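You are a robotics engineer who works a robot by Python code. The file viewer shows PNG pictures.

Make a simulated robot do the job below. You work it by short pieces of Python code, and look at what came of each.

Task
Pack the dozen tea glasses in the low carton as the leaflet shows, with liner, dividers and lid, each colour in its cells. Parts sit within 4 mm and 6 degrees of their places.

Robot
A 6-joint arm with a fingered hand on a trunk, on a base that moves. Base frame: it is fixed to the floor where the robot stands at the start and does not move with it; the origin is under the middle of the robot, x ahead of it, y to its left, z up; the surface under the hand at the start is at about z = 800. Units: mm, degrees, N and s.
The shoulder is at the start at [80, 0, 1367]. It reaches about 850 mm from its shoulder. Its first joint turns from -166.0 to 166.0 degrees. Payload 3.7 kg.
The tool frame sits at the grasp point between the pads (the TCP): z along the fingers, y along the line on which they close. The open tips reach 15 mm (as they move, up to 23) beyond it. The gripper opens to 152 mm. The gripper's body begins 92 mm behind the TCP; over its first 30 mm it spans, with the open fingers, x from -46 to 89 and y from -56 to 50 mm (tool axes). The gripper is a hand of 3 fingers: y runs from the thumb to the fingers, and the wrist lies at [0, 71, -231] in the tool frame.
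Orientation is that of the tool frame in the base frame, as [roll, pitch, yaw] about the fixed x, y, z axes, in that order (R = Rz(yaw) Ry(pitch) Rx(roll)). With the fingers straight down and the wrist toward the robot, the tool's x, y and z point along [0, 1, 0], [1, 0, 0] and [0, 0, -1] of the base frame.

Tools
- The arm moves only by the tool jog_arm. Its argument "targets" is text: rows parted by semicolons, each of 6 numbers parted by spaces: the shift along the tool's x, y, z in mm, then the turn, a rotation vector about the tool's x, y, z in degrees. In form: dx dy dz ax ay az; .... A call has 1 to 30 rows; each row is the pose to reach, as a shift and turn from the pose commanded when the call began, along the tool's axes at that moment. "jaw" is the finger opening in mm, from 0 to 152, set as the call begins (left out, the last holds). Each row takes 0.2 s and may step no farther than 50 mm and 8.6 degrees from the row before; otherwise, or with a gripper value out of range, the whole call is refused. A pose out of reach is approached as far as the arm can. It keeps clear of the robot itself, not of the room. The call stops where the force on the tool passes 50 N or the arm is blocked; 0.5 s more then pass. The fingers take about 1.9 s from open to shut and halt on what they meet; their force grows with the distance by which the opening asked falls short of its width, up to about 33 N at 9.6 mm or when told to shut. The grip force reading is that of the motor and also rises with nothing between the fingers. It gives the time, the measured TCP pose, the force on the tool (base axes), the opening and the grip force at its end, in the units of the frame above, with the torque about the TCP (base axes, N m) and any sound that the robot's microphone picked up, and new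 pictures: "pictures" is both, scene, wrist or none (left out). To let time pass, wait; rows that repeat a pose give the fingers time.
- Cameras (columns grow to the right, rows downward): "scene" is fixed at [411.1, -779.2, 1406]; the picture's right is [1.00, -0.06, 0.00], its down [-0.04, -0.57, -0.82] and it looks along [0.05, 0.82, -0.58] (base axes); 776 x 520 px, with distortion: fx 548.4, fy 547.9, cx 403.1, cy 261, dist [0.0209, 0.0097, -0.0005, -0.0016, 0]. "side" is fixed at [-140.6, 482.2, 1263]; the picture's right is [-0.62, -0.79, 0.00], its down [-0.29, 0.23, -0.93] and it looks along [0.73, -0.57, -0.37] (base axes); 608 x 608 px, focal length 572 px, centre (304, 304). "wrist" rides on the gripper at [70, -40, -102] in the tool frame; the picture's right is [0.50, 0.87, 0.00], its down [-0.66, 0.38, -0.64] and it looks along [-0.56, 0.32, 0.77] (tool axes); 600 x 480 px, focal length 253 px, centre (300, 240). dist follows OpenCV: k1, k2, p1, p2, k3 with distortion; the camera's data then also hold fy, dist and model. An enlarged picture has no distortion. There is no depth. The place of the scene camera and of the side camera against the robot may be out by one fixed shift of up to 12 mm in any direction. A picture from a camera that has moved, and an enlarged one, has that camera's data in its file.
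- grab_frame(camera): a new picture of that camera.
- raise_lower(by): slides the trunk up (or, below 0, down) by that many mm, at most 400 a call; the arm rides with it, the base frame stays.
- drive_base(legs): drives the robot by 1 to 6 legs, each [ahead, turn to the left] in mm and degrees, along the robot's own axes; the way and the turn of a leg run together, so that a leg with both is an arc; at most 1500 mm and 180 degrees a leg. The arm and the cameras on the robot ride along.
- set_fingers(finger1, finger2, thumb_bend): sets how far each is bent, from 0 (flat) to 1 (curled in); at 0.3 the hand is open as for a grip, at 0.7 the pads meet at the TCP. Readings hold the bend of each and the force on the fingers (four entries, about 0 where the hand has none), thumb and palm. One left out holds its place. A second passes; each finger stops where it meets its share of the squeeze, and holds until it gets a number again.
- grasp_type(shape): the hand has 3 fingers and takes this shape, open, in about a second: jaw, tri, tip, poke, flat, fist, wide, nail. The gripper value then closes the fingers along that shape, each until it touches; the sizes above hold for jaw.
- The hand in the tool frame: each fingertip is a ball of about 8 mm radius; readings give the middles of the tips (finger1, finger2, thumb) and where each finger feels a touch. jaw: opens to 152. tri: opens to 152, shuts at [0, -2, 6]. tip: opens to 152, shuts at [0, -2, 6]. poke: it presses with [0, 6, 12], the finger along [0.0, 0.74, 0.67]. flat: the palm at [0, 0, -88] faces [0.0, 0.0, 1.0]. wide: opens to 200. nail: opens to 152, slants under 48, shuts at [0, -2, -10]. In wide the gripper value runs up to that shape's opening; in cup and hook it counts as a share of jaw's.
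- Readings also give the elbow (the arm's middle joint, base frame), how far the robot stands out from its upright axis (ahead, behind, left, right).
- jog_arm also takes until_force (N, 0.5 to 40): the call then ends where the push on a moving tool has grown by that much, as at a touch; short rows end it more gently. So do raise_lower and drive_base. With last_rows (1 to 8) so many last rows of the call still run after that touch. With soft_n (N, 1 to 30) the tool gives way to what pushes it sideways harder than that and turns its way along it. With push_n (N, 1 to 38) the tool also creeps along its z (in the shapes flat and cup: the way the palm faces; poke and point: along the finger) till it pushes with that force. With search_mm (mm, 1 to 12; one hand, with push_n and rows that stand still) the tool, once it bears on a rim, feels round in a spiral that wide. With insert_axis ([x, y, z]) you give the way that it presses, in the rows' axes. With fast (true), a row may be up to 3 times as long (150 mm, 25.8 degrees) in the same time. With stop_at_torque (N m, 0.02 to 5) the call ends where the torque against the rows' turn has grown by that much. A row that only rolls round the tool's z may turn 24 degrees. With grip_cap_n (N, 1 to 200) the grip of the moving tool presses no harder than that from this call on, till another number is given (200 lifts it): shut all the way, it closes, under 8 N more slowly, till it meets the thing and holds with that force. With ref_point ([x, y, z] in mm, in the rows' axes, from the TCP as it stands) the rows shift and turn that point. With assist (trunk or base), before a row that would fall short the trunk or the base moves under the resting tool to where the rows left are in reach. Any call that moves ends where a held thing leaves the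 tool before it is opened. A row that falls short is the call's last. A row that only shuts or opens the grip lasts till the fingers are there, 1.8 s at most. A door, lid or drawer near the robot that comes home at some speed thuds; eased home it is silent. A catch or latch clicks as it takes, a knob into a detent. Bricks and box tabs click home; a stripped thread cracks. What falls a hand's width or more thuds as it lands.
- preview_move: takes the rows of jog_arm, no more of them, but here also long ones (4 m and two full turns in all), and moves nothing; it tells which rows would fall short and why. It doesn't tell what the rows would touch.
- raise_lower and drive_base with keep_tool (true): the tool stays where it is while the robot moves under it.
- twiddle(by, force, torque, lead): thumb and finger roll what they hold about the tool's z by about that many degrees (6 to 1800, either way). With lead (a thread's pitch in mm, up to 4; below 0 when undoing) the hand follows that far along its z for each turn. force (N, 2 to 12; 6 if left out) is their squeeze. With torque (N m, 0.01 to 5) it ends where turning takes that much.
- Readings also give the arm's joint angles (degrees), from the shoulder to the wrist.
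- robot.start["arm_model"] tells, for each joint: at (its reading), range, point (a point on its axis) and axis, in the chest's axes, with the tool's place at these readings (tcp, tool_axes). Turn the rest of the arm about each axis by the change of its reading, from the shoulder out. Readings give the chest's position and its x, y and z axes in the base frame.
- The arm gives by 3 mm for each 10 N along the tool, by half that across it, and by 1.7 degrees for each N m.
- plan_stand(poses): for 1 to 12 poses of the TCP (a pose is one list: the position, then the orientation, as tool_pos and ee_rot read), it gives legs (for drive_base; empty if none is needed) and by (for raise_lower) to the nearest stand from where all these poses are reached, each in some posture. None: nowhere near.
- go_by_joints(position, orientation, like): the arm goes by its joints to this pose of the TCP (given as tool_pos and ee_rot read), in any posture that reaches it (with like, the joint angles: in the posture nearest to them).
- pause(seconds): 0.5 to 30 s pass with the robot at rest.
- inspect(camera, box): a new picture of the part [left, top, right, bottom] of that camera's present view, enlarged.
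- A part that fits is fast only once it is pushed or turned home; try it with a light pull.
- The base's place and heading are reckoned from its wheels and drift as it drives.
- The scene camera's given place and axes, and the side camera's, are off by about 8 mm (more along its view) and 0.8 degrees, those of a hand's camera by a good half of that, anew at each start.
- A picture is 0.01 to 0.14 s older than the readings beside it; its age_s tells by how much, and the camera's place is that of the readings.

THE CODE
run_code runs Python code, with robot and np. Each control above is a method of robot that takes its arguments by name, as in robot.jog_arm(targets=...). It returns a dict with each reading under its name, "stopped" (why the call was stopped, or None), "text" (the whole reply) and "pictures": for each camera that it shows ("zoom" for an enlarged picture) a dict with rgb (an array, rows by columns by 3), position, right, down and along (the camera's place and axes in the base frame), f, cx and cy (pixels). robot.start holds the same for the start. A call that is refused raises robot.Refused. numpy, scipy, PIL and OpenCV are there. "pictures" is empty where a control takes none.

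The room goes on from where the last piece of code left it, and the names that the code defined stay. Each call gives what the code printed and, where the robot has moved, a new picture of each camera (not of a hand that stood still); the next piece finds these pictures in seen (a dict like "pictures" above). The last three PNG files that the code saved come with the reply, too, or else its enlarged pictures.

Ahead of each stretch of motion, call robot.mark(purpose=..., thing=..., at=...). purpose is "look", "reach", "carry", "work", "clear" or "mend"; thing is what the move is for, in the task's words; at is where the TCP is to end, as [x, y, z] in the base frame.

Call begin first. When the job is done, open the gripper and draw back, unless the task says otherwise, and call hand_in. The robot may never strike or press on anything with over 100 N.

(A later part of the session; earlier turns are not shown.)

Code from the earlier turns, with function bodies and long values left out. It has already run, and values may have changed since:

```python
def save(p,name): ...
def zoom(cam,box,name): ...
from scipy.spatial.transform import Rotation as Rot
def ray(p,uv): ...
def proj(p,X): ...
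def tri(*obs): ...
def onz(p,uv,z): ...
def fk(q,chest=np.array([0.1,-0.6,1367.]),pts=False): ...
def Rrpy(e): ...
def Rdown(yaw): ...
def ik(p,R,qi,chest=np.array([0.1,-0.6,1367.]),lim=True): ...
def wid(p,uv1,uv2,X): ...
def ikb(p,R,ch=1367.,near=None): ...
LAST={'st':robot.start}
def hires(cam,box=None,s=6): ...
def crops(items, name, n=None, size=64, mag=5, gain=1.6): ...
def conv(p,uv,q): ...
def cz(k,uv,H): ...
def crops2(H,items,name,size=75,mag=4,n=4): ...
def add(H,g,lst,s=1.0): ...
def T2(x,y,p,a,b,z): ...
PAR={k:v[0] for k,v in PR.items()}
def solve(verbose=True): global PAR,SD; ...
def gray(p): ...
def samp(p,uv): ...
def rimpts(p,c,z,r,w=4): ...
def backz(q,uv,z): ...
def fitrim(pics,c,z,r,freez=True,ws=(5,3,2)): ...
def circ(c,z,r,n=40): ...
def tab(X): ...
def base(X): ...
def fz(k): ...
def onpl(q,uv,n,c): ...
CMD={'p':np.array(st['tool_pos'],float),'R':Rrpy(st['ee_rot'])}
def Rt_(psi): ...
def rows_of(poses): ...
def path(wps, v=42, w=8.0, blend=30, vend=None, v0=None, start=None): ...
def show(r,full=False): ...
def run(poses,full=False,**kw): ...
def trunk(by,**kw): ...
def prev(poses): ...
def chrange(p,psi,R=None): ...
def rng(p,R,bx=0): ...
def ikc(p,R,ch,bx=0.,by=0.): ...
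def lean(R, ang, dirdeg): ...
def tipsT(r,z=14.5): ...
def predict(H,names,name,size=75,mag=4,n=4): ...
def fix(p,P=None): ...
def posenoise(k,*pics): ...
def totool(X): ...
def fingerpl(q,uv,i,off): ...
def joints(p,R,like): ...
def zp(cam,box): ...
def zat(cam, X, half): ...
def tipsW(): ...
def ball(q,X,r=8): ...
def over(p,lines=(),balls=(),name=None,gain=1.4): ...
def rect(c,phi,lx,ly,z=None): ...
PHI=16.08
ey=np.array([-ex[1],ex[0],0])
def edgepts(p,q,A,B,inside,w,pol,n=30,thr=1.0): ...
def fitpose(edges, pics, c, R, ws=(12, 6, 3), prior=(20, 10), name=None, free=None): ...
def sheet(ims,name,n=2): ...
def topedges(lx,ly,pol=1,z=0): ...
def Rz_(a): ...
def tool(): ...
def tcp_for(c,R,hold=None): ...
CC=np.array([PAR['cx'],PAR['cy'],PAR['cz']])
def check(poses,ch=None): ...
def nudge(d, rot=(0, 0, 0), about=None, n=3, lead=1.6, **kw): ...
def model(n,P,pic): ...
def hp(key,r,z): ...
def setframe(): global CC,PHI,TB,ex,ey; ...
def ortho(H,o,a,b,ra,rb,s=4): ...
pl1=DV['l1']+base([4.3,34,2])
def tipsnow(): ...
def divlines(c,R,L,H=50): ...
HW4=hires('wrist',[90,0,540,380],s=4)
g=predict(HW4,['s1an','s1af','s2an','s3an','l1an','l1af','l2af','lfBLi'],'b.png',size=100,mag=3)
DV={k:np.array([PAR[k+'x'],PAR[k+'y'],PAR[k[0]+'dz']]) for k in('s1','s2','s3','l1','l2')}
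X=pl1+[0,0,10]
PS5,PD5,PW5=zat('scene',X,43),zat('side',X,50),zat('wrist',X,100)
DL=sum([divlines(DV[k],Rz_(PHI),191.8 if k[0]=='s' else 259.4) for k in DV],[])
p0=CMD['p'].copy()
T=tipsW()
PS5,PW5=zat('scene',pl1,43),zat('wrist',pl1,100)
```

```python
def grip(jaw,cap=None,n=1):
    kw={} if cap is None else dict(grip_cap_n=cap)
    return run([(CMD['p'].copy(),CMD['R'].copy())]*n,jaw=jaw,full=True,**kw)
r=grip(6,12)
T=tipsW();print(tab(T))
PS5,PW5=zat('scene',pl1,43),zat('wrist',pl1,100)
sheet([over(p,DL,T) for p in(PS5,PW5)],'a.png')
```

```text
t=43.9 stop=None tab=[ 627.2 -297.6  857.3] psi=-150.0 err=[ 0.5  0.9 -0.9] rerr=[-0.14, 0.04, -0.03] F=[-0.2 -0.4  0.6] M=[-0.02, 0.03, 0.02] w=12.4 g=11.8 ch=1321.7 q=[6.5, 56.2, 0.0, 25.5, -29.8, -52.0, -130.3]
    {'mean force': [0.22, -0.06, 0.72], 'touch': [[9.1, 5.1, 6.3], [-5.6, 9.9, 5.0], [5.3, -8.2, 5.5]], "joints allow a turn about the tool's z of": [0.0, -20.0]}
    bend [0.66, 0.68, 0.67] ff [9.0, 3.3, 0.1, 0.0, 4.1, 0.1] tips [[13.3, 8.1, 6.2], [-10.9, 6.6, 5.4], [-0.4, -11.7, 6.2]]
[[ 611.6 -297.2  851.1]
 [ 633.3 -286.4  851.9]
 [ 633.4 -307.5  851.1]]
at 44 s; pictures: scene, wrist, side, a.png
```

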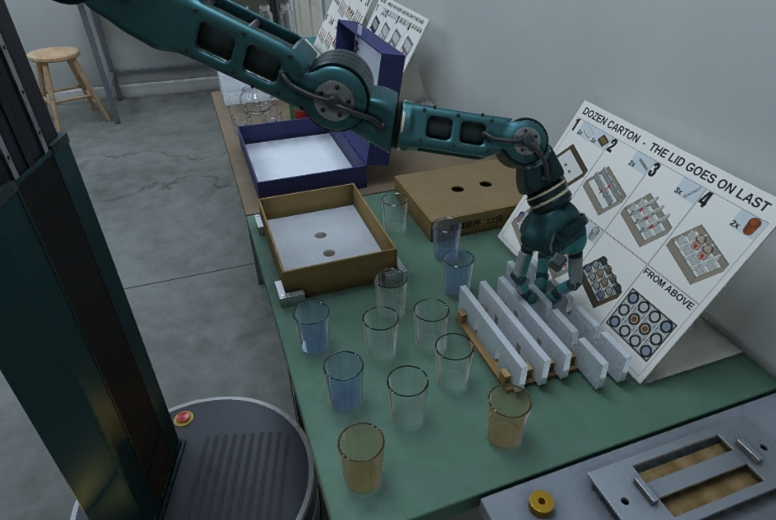

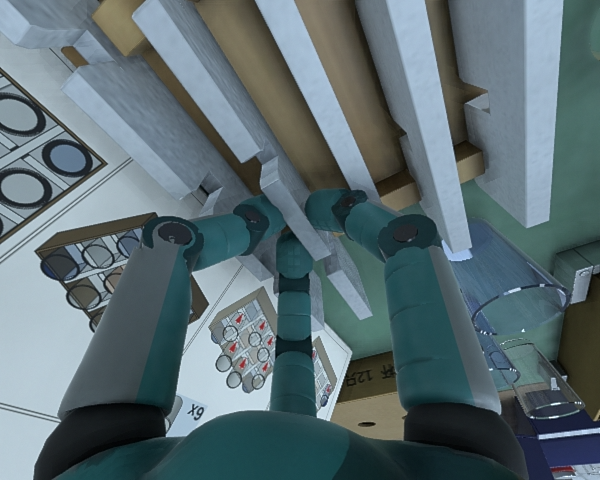

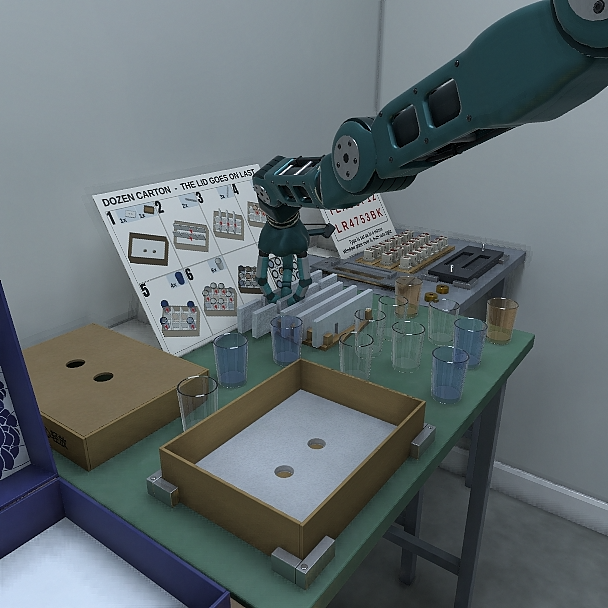

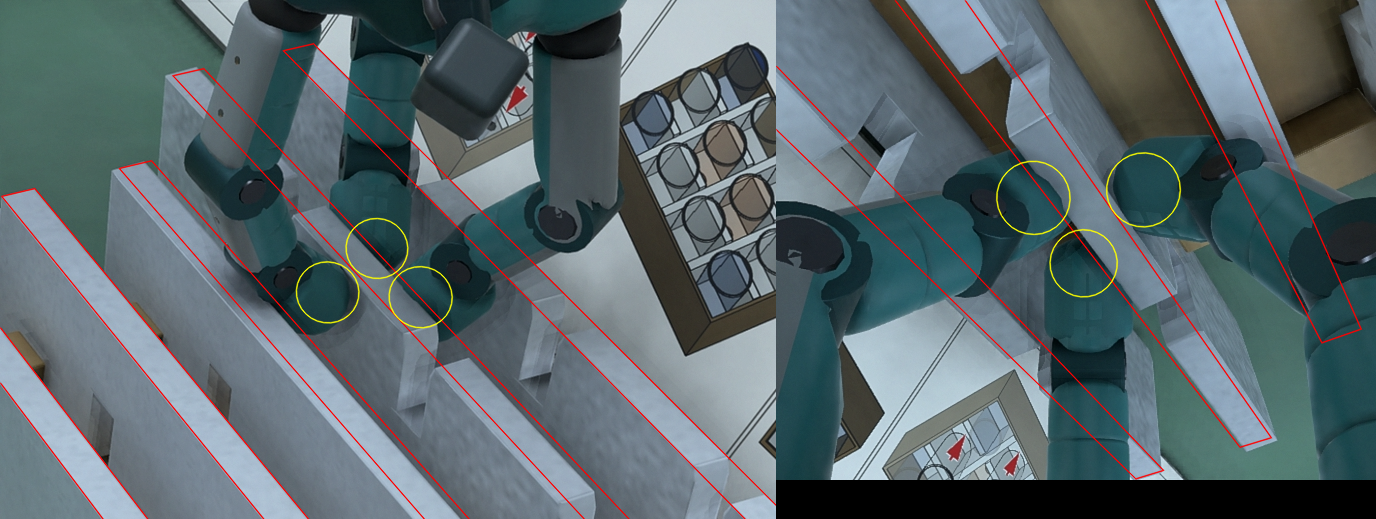

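```python
PITCH=67.8
TGT={'l1':CC*[1,1,0]+base([PITCH/2,0,862.6]),'l2':CC*[1,1,0]+base([-PITCH/2,0,862.6])}
robot.mark(purpose='carry',thing='long divider',at=[float(v) for v in TGT['l1']+base([4,34,0])])
r=trunk(88);show(r,True)
def divedges(L,long=True):
    h=L/2;E=[]
    segs=[(-h,-75.5),(-60,-8),(8,60),(75.5,h)] if long else [(-h,0),(0,h)]
    for a,b in segs:
        E+=[((-5.05,a,0),(-5.05,b,0),(1,0,0),1),((5.05,a,0),(5.05,b,0),(-1,0,0),1)]
    E+=[((-5,-h,0),(5,-h,0),(0,1,0),0),((-5,h,0),(5,h,0),(0,-1,0),0)]
    E+=[((-5.05,h,-2),(-5.05,h,-45),(0,-1,0),0,('scene',)),((5.05,h,-2),(5.05,h,-45),(0,-1,0),0,('side',)),((5.05,-h,-2),(5.05,-h,-45),(0,1,0),0,('scene',)),((-5.05,-h,-2),(-5.05,-h,-45),(0,1,0),0,('side',))]
    return E
ELONG=divedges(259.4);ESHORT=divedges(191.8,False)
c=DV['l1']+base([-2,0,88]);R=Rz_(PHI)
pics=[zat('scene',c-[0,0,20],75),zat('side',c-[0,0,20],75),zp('wrist',[60,0,460,340])]
c,R=fitpose(ELONG,pics,c,R,ws=(12,6,3,3),name='a.png')
tp_,tR=tool();HOLD=(tR.T@(c-tp_),tR.T@R);print(HOLD[0])
```

```text
t=45.5 stop=None tab=[ 625.7 -298.5  944.5] psi=-150.0 err=[-1.  -0.1 -1.7] rerr=[-0.14, 0.04, -0.03] F=[-0.5  0.8 -0.2] M=[-0.01, -0.03, 0.02] w=11.4 g=12.3 ch=1411.3 q=[6.5, 56.3, 0.0, 25.1, -29.9, -51.6, -130.1]
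    {'touch': [[9.2, 6.7, 6.7], [-2.8, 7.7, 6.9], [4.4, -5.0, 4.7]]}
t=45.5 stop=None tab=[ 625.7 -298.5  944.5] psi=-150.0 err=[-1.  -0.1 -1.7] rerr=[-0.14, 0.04, -0.03] F=[-0.5  0.8 -0.2] M=[-0.01, -0.03, 0.02] w=11.4 g=12.3 ch=1411.3 q=[6.5, 56.3, 0.0, 25.1, -29.9, -51.6, -130.1]
    {'touch': [[9.2, 6.7, 6.7], [-2.8, 7.7, 6.9], [4.4, -5.0, 4.7]]}
    bend [0.66, 0.71, 0.68] ff [14.0, 7.7, 0.0, 0.1, 7.4, 0.1] tips [[13.7, 7.8, 6.7], [-7.4, 4.7, 3.9], [-0.3, -8.1, 4.4]]
fit [ 619.6 -332.2  945.4] rot [-1.31, -5.88, 0.94] n 869 inl 715 med 0.49
[ 22.1 -26.1  -0.8]
at 45 s; pictures: scene, wrist, side, a.png
```

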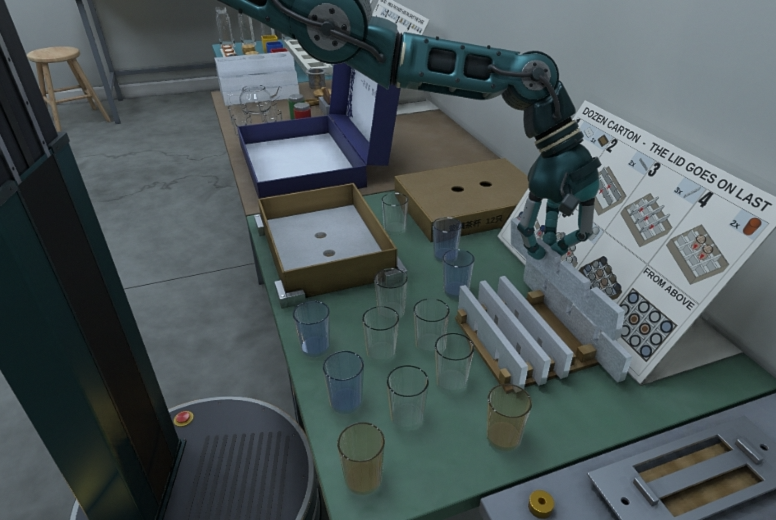

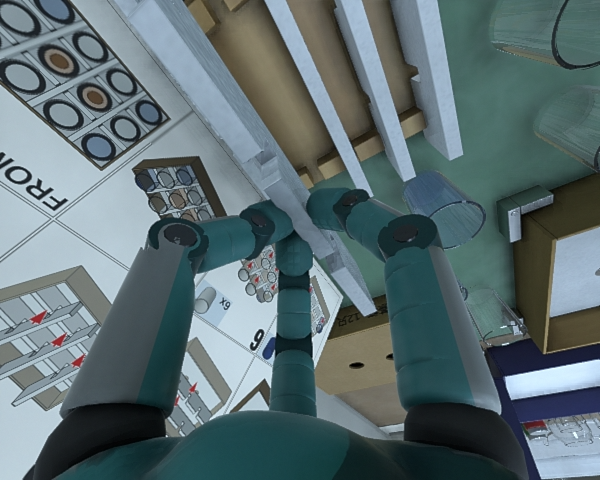

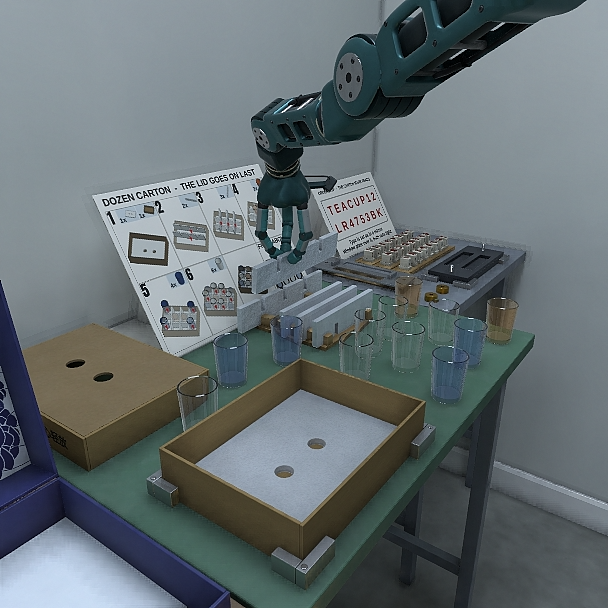

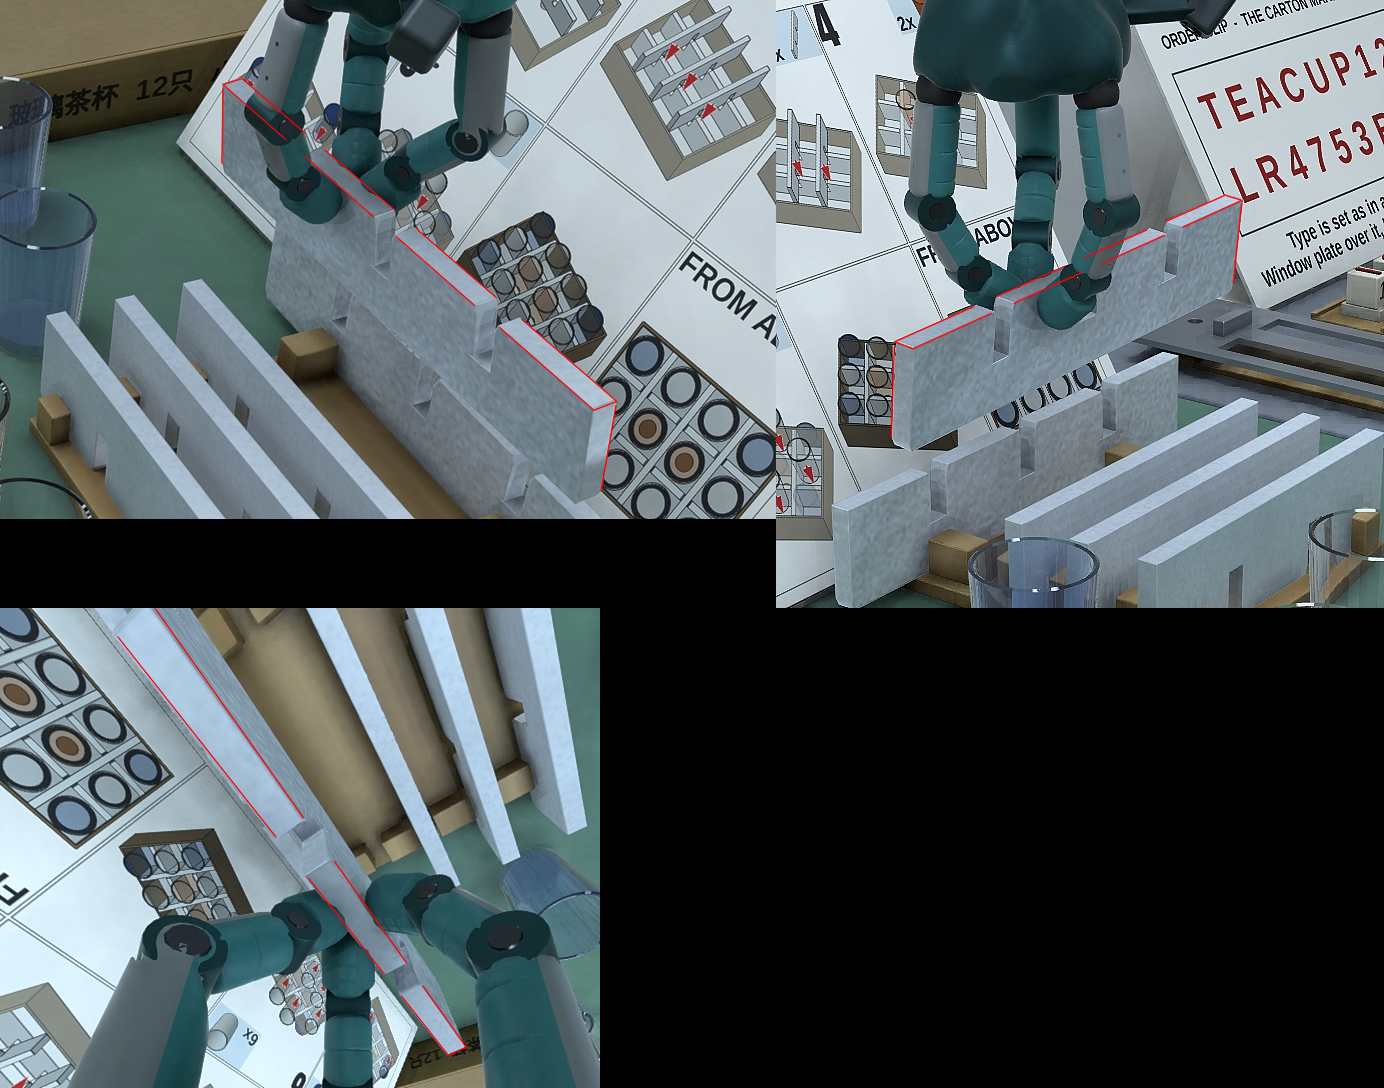

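```python
Rup=Rz_(PHI)
tg=TGT['l1']
OFF=base([-1.3,-0.6,0])   # reading minus picture near the carton
wp=[tcp_for(base([520,-170,945]),Rot.from_rotvec(ey*np.radians(-3)).as_matrix()@Rup),tcp_for(tg+OFF+base([8,-15,75]),Rup),tcp_for(tg+OFF+[0,0,58],Rup)]
ps=path(wp,v=40,w=6,blend=25,vend=6,v0=10)
def held(E,cams=(75,120),ws=(12,6,3,3),wr=True,guess=None,prior=(20,10)):
    global HOLD
    tp_,tR=tool();c,R=guess or (tp_+tR@HOLD[0],tR@HOLD[1])
    pics=[zat('scene',c-[0,0,20],cams[0]),zat('side',c-[0,0,20],cams[1])]+([zp('wrist',[60,0,510,360])] if wr else [])
    c,R=fitpose(E,pics,c,R,ws=ws,name='a.png',prior=prior)
    HOLD=(tR.T@(c-tp_),tR.T@R);return c,R
if check(ps):
    r=run(ps,full=True)
    c,R=held(ELONG,wr=False);print(tab(tg))
```

```text
rows 13 bad [] jump [] [[39, -59, -133, 1217], [67, -75, -135, 1155], [83, -86, -133, 1122], [96, -95, -130, 1099], [104, -103, -124, 1086], [108, -110, -117, 1080], [107, -110, -112, 1078]] [107, -110, -112, 1078]
t=48.5 stop=None tab=[388.9  58.1 919.6] psi=-150.9 err=[-1.1 -0.6 -0.3] rerr=[0.04, 0.05, -0.13] F=[-0.3  0.2  0.3] M=[-0.02, 0.01, 0.02] w=11.3 g=12.4 ch=1411.3 q=[-40.5, 7.3, 0.0, 107.3, -39.2, -110.4, -111.7]
    {'touch': [[10.4, 6.9, 6.1], [-3.3, 6.0, 6.6], [3.2, -4.8, 3.4]], "joints allow a turn about the tool's z of": [0.0, -60.0]}
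    bend [0.66, 0.71, 0.68] ff [13.4, 8.0, 0.1, 0.0, 7.5, 0.1] tips [[13.7, 7.8, 6.7], [-7.6, 3.5, 2.7], [-0.3, -8.1, 4.4]]
fit [382.3  22.2 919.9] rot [-0.42, -1.23, -0.02] n 663 inl 605 med 0.23
[384.8  25.7 862.6]
at 48 s; pictures: scene, wrist, side, a.png
```

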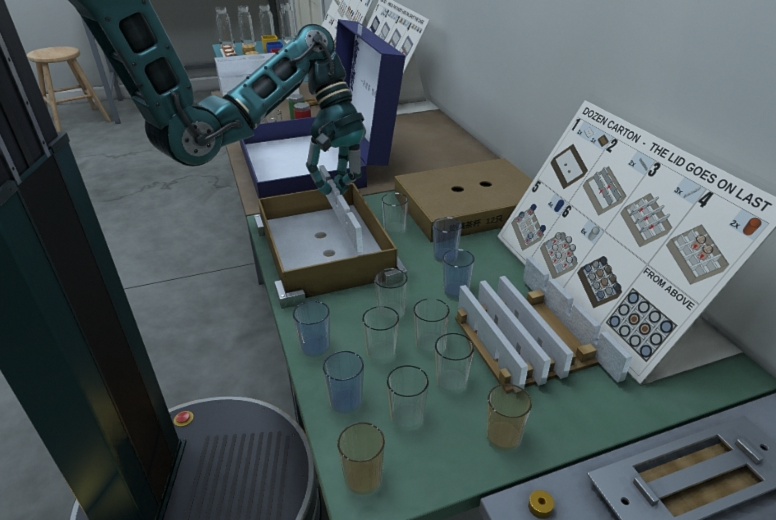

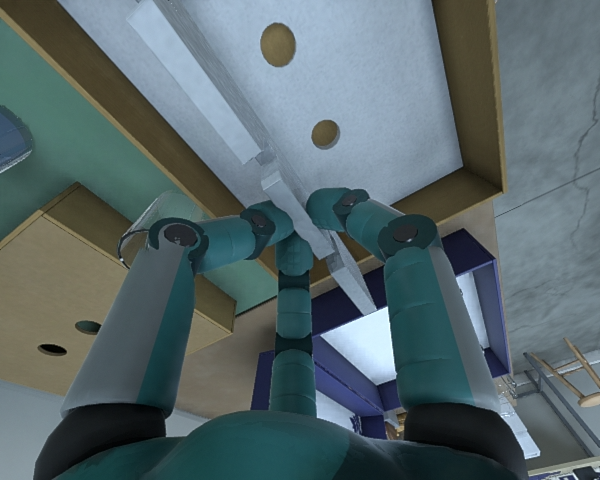

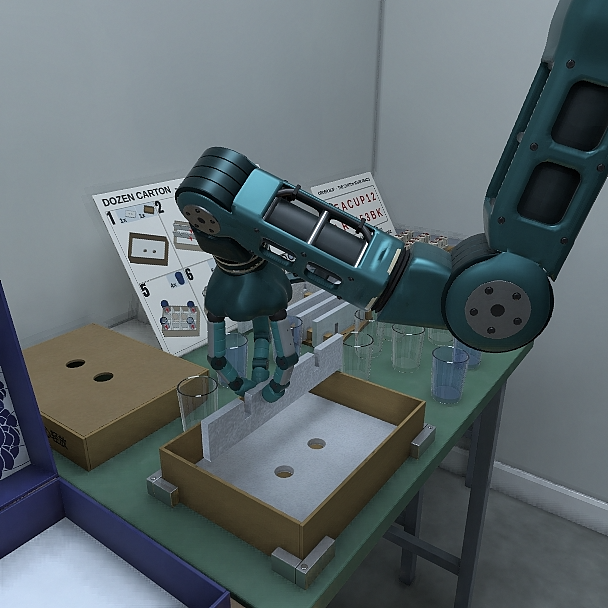

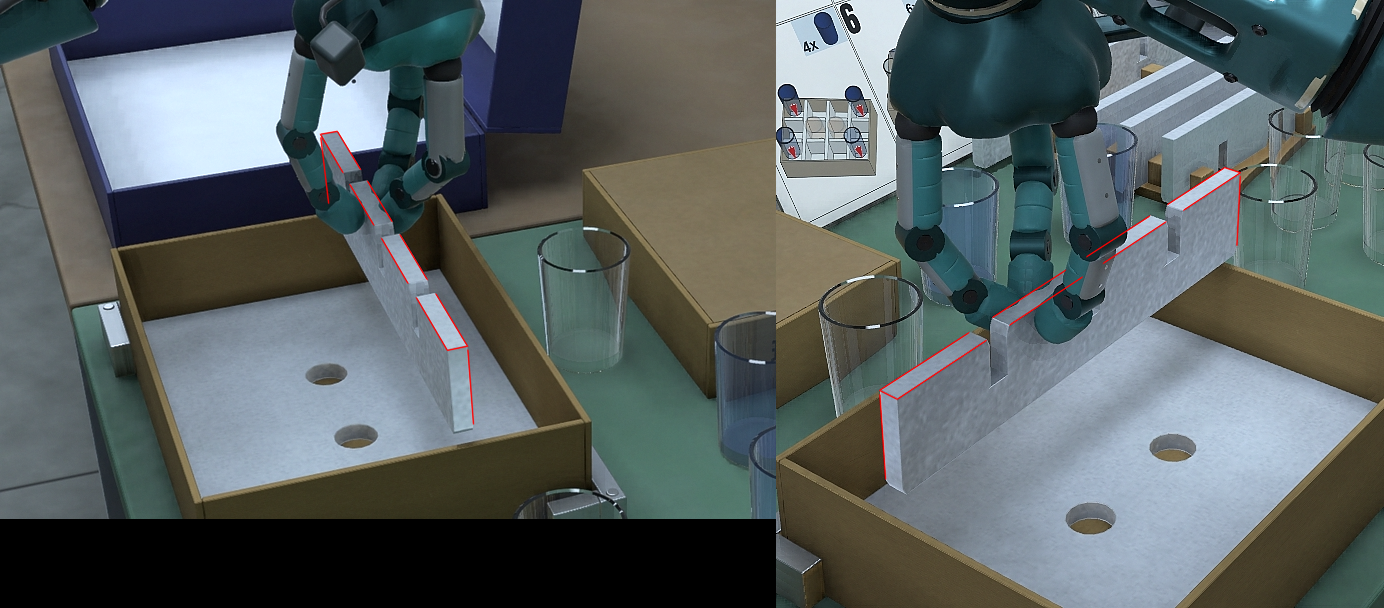

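```python
def align(c,R,tg,Rtg,dz,n=3,lead=1.6,**kw):
    rot=np.degrees(tab(Rot.from_matrix(Rtg@R.T).as_rotvec()));e=tab(tg-c)
    return nudge([e[0],e[1],dz],rot=rot,about=c,n=n,lead=lead,**kw)
r=align(c,R,tg,Rup,-4)
c,R=held(ELONG,wr=False,ws=(8,4,3));print(tab(tg))
```

```text
t=49.4 stop=None tab=[392.3  61.7 918. ] psi=-150.8 err=[-0.1 -0.5  2. ] rerr=[0.1, 0.0, -0.14] F=[ 0.  -0.2 -0.1] M=[0.0, 0.0, -0.04] w=11.3 g=12.4 ch=1411.3 q=[-40.2, 8.6, 0.0, 104.9, -38.2, -110.4, -111.6]
    {'touch': [[10.3, 6.8, 6.9], [-3.3, 6.1, 7.1], [2.8, -5.1, 4.4]], "joints allow a turn about the tool's z of": [0.0, -60.0]}
fit [386.1  26.1 916.3] rot [-0.02, -0.02, -0.03] n 676 inl 608 med 0.23
[384.8  25.7 862.6]
at 49 s; pictures: scene, wrist, side, a.png
```

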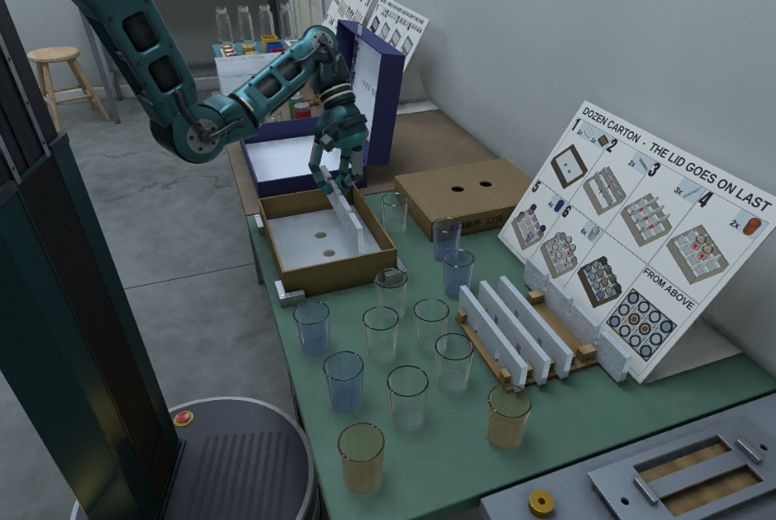

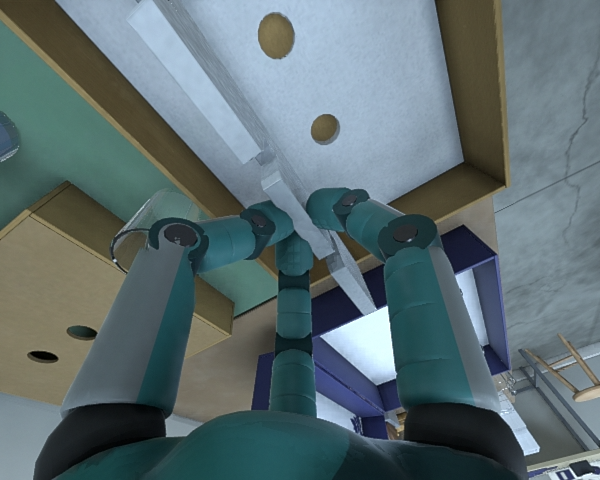

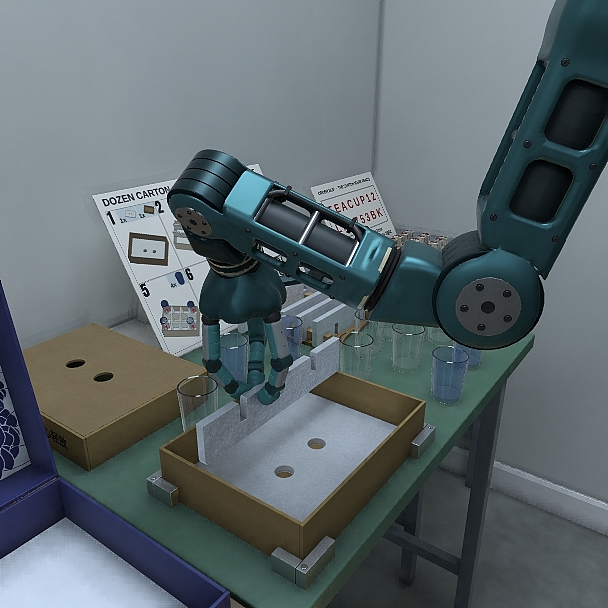

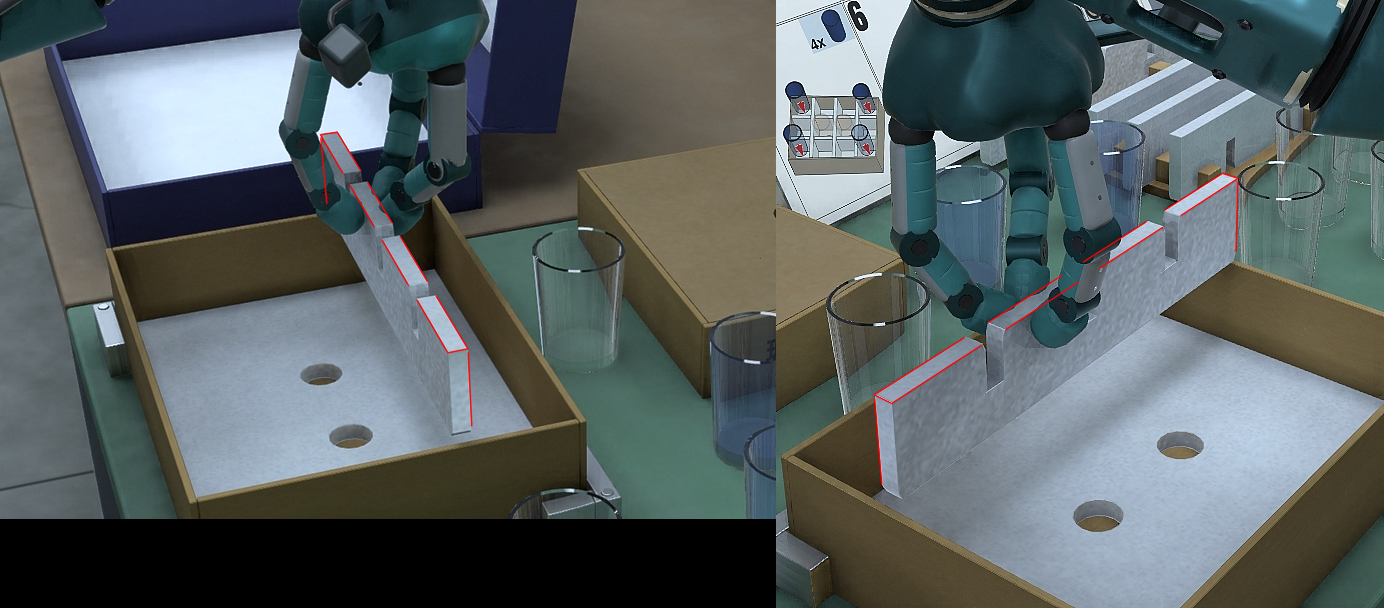

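```python
def lower(e,dz,step=5,first=3,**kw):
    p0=CMD['p'].copy();zs=[first,first*2.2]
    while zs[-1]+step<dz-3: zs.append(zs[-1]+step)
    zs=[z for z in zs if z<dz-1.5]+[dz]
    return run([(p0+base([e[0],e[1],-z]),CMD['R']) for z in zs],**kw)
e=tab(tg-c)
r=lower(e*[0.8,0.8,0],49,until_force=2.5)
def noside(E): return [e for e in E if len(e)<5 or e[0][0]>0]
ELONG=noside(ELONG)+[((-5.05,-129.7,-2),(-5.05,-129.7,-45),(0,1,0),0,('side',))]
c,R=held(ELONG,wr=False,ws=(8,4,3),prior=(20,20,20,5,1,5));print(tab(tg))
```

```text
t=51.9 stop=None tab=[391.1  61.1 865.8] psi=-150.8 err=[-0.3 -0.8 -1.2] rerr=[0.1, 0.0, -0.14] F=[-0.7  0.1 -0.6] M=[0.01, -0.03, 0.01] w=11.3 g=12.2 ch=1411.3 q=[-40.5, 6.9, 0.0, 96.3, -36.4, -102.3, -104.8]
    {'touch': [[9.4, 6.5, 5.8], [-3.1, 6.5, 6.7], [2.2, -5.0, 3.7]], "joints allow a turn about the tool's z of": [20.0, -60.0]}
fit [384.2  27.3 867.8] rot [-0.08, -0.58, 0.06] n 610 inl 562 med 0.24
[384.8  25.7 862.6]
at 52 s; pictures: scene, wrist, side, a.png
```

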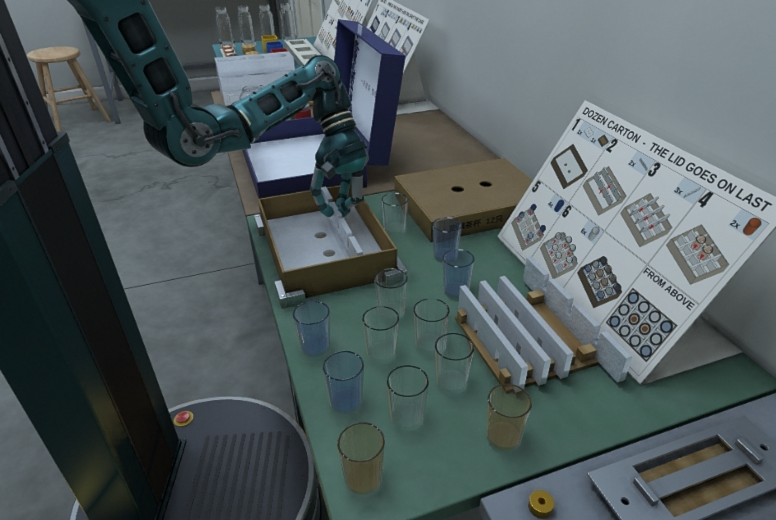

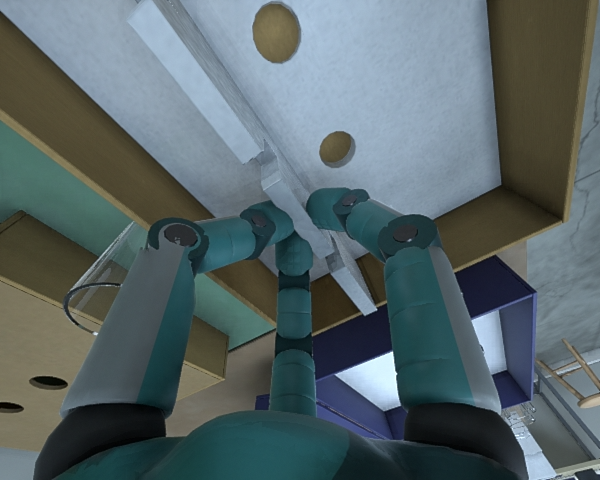

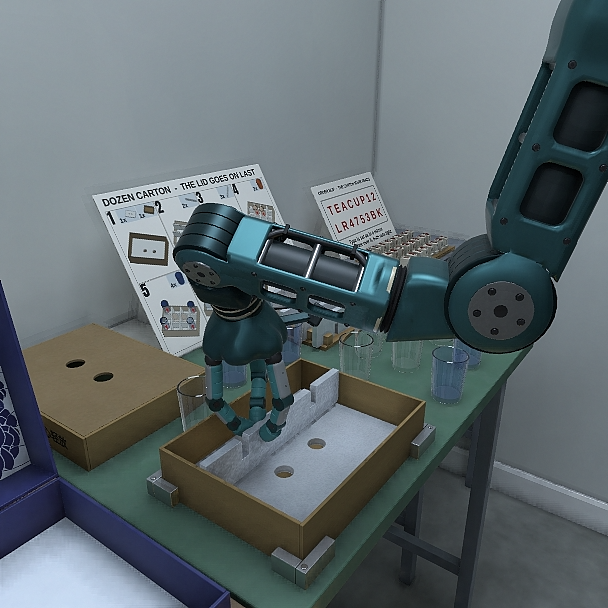

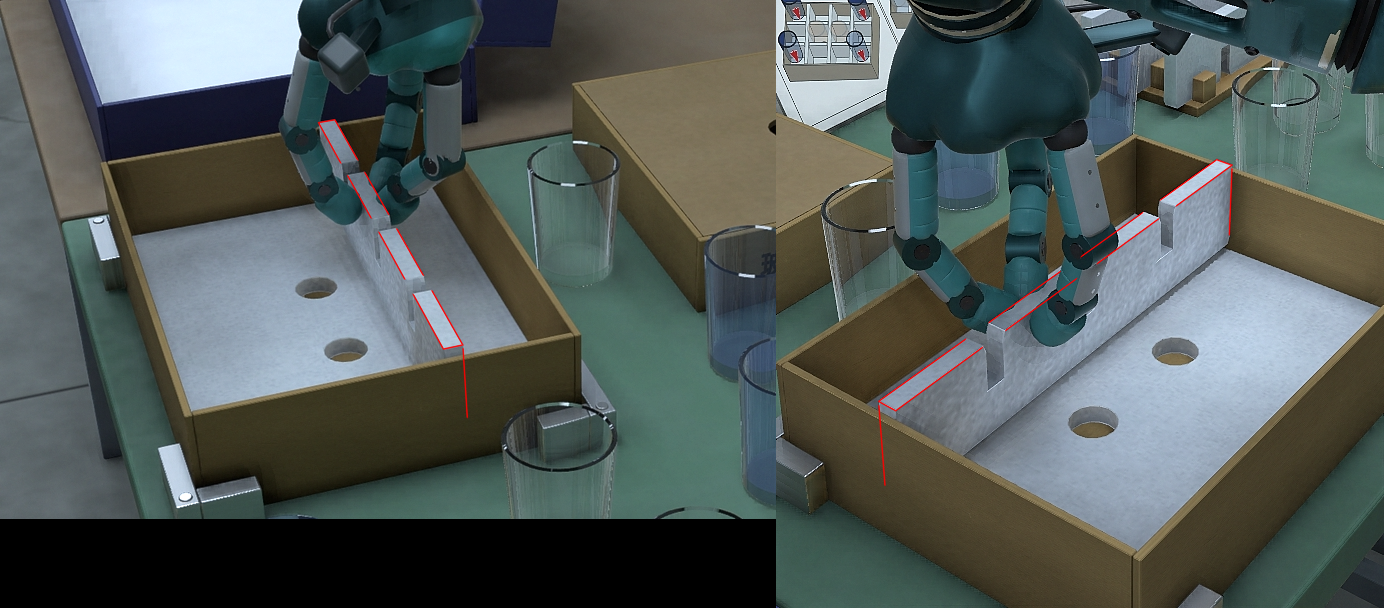

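```python
e=tab(tg-c)
p0=CMD['p'].copy()
r=run([(p0+base([0.3,e[1],-z]),CMD['R']) for z in (1.5,3.2,4.6,5.8,7)],until_force=2,full=True)
c,R=held(ELONG,wr=False,ws=(8,4,3),prior=(20,20,20,5,1,5));print(tab(tg))
```

```text
t=53.4 stop=stopped in row 5: the force on the tool changed by as much as was asked; the commanded pose now lies on the row's line, as far along as the tool got tab=[392.6  59.3 862.5] psi=-150.8 err=[0. 0. 0.] rerr=[0.0, 0.0, 0.0] F=[0.  0.4 0.6] M=[0.02, -0.01, 0.01] w=11.3 g=11.8 ch=1411.3 q=[-40.1, 6.8, 0.0, 95.5, -36.3, -101.4, -104.5]
    {'touch': [[9.6, 6.1, 5.5], [-3.0, 6.3, 7.3], [3.0, -5.1, 4.2]], "joints allow a turn about the tool's z of": [20.0, -60.0], 'stopped in row 5': "the force on the tool changed by as much as was asked; the commanded pose now lies on the row's line, as far along as the tool got"}
    bend [0.65, 0.71, 0.68] ff [13.8, 8.6, 0.1, 0.0, 7.9, 0.0] tips [[13.7, 7.8, 6.7], [-7.6, 3.5, 2.7], [0.3, -8.2, 3.3]]
time: 53.4
tool_pos: [360.6, 166.1, 862.5]
ee_rot: [175.0, -5.4, -134.7]
force: [-0.1, 0.4, 0.6]
wrist_torque: [0.02, 0.0, 0.01]
width: 11.3
gripper_force: 11.8
shape: jaw
bend: [0.65, 0.71, 0.68]
finger forces: [13.8, 8.6, 0.1, 0.0, 7.9, 0.0]
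fingertips: [[13.7, 7.8, 6.7], [-7.6, 3.5, 2.7], [0.3, -8.2, 3.3]]
touch: [[9.6, 6.1, 5.5], [-3.0, 6.3, 7.3], [3.0, -5.1, 4.2]]
joint angles: [-40.1, 6.8, 0
fit [384.9  25.3 863.4] rot [-0.05, -0.49, -0.06] n 601 inl 551 med 0.24
[384.8  25.7 862.6]
at 53 s; pictures: scene, wrist, side, a.png
```

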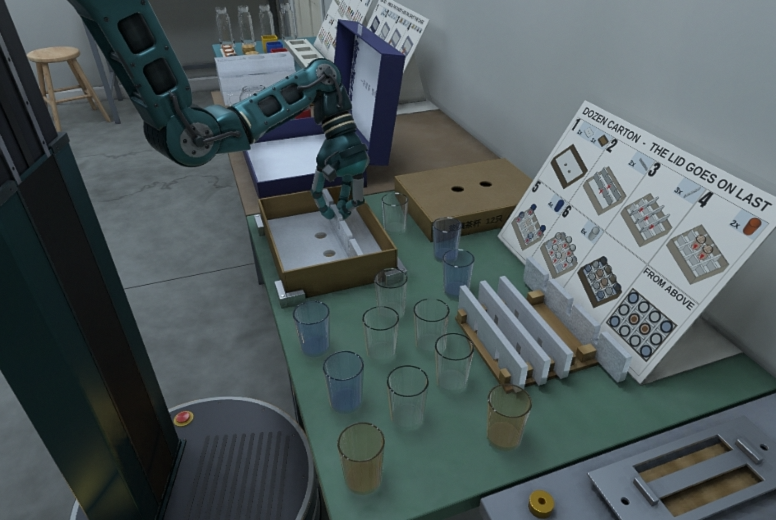

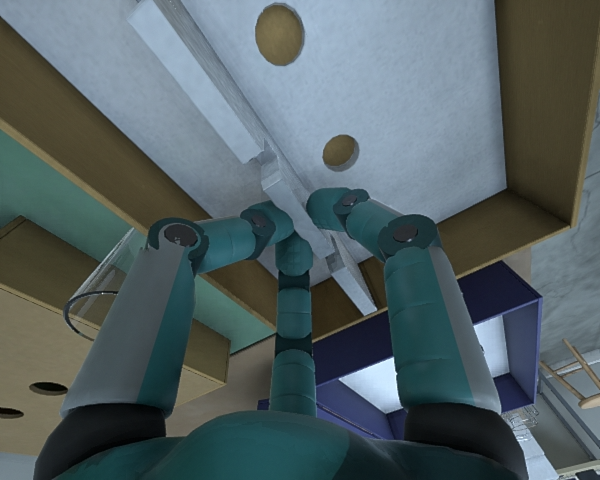

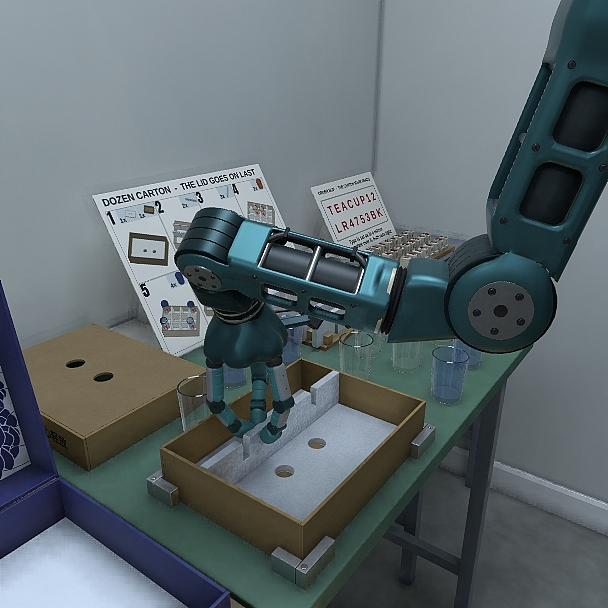

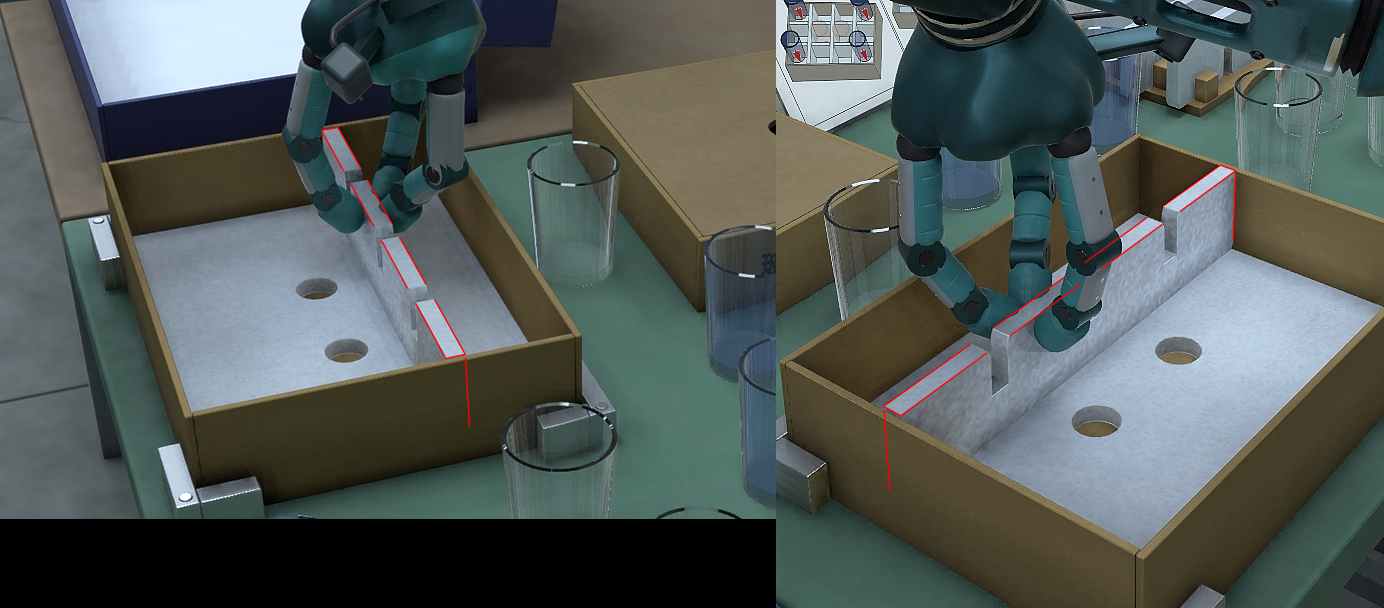

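```python
robot.mark(purpose='clear',thing='long divider',at=[float(v) for v in CMD['p']+[0,0,50]])
r=grip(30,n=2);print(tab(tipsW()))
c,R=held(ELONG,wr=False,ws=(8,4,3),prior=(20,20,20,5,1,5))
```

```text
t=54.5 stop=None tab=[392.6  59.3 862.3] psi=-150.8 err=[ 0.   0.  -0.2] rerr=[-0.17, -0.1, 0.02] F=[-0.7  0.3  0. ] M=[-0.03, -0.03, -0.01] w=30.6 g=0.1 ch=1411.3 q=[-40.1, 6.8, 0.0, 95.5, -36.3, -101.3, -104.5]
    {'mean force': [0.04, -0.13, -0.06], "joints allow a turn about the tool's z of": [20.0, -60.0]}
    bend [0.62, 0.62, 0.62] ff [0.0, 0.1, 0.0, 0.0, 0.0, 0.0] tips [[21.2, 12.1, 6.1], [-21.3, 11.8, 6.3], [0.4, -24.3, 6.4]]
[[367.6  59.8 859.3]
 [404.7  80.1 855. ]
 [403.1  38.  854. ]]
fit [383.8  25.4 863.3] rot [-0.07, -0.68, 0.47] n 601 inl 578 med 0.22
at 55 s; pictures: scene, wrist, side, a.png
```

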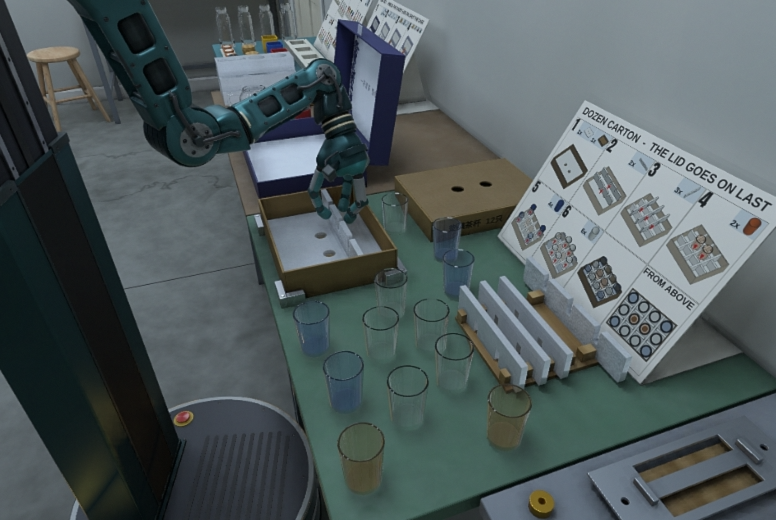

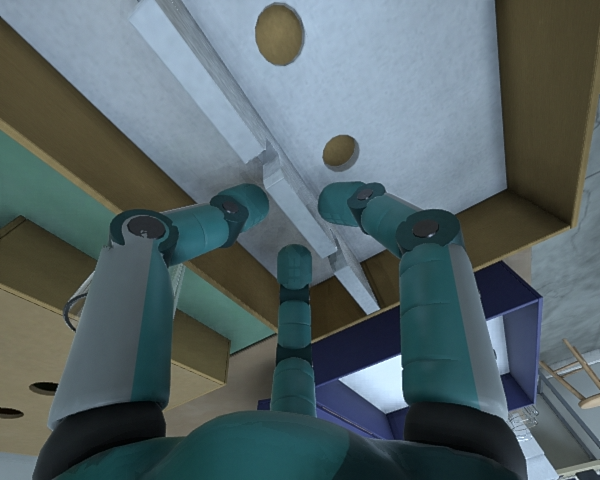

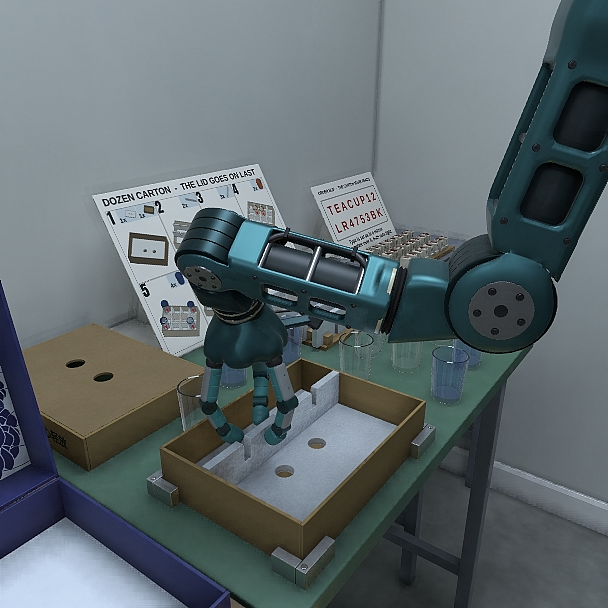

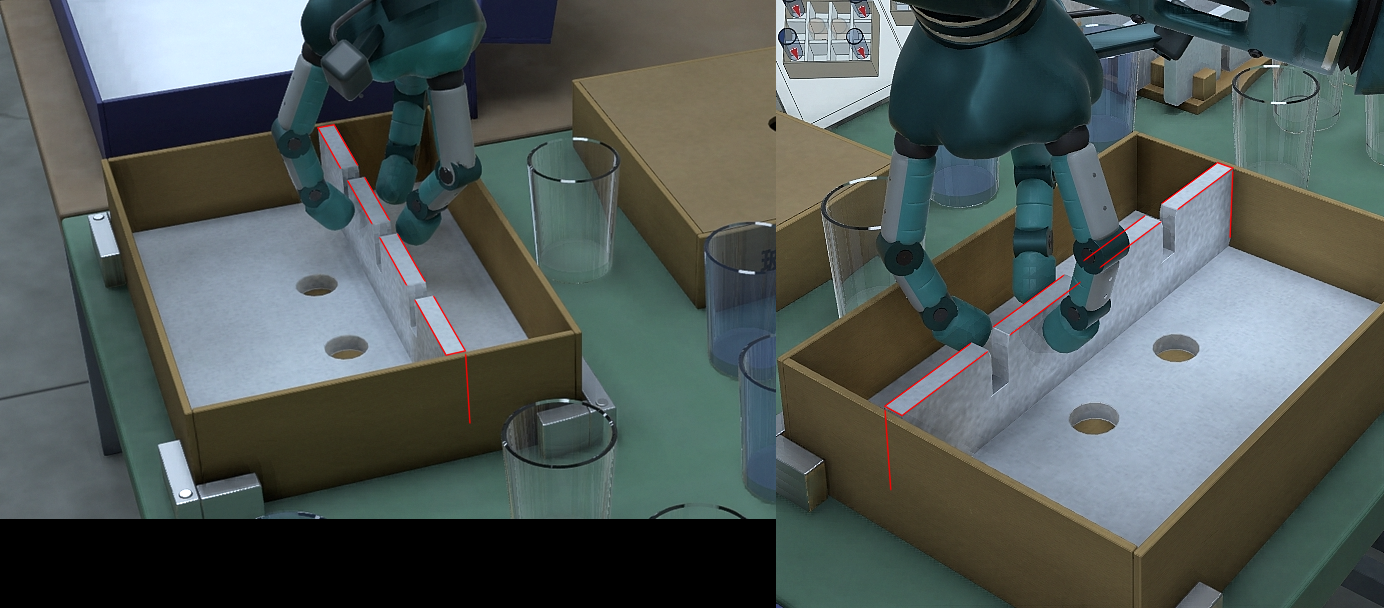

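```python
PLACED={'l1':(c.copy(),R.copy())}
pl2=DV['l2']+base([4.3,34,-2.5]);Rl=Rt_(-150)
rg=rng(tab(pl2),Rl);print(rg)
ch=LAST['st']['chest position'][2];drop=ch-rg[1]
p0=CMD['p'].copy()
ps=path([(p0+[0,0,45],CMD['R']),(base([520,-120,985]),Rl),(pl2+[0,0,drop+26],Rl)],v=46,blend=25,v0=8)
if check(ps):
    r=run(ps[:2]+ps[2:]) if False else None
    robot.mark(purpose='reach',thing='long divider',at=[float(v) for v in pl2])
    r=run(ps)
    r=trunk(-drop);show(r,True)
    T=tipsW();print(tab(T))
    DL=sum([divlines(DV[k],Rz_(PHI),191.8 if k[0]=='s' else 259.4) for k in DV if k!='l1'],[])
    X=pl2+[0,0,10]
    sheet([over(p,DL,T) for p in(zat('scene',X,43),zat('wrist',X,110))],'a.png')
```

```text
(1054, 1209, -135)
rows 14 bad [] jump [] [[98, -104, -107, 1077], [105, -106, -117, 1081], [104, -101, -127, 1091], [99, -95, -134, 1108], [87, -91, -139, 1145], [68, -84, -141, 1202], [44, -73, -140, 1275]] [32, -68, -138, 1309]
t=57.7 stop=None tab=[ 661.8 -296.6 1083.3] psi=-149.8 err=[-1.5  2.4  0.3] rerr=[0.12, 0.19, 0.16] F=[-0.2  0.1  0.4] M=[0.02, 0.01, 0.01] w=30.2 g=0.0 ch=1411.3 q=[5.1, 66.1, 0.0, 33.7, -25.5, -68.7, -138.8]
    {"joints allow a turn about the tool's z of": [10.0, -20.0]}
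t=60.8 stop=None tab=[ 663. -296.  881.] psi=-149.9 err=[-0.3  3.   0.3] rerr=[-0.17, -0.1, 0.06] F=[0.  1.1 0.4] M=[-0.01, 0.01, 0.01] w=30.2 g=0.1 ch=1209.1 q=[5.0, 66.1, 0.0, 33.7, -25.6, -68.6, -138.7]
t=60.8 stop=None tab=[ 663. -296.  881.] psi=-149.9 err=[-0.3  3.   0.3] rerr=[-0.17, -0.1, 0.06] F=[0.  1.1 0.4] M=[-0.01, 0.01, 0.01] w=30.2 g=0.1 ch=1209.1 q=[5.0, 66.1, 0.0, 33.7, -25.6, -68.6, -138.7]
    bend [0.62, 0.62, 0.62] ff [0.0, 0.0, 0.0, 0.1, 0.0, 0.0] tips [[21.2, 12.1, 6.1], [-21.3, 11.8, 6.3], [-0.5, -22.8, 5.4]]
[[ 638.6 -296.2  874.9]
 [ 675.6 -275.1  874.7]
 [ 674.9 -315.5  875.7]]
at 61 s; pictures: scene, wrist, side, a.png
```

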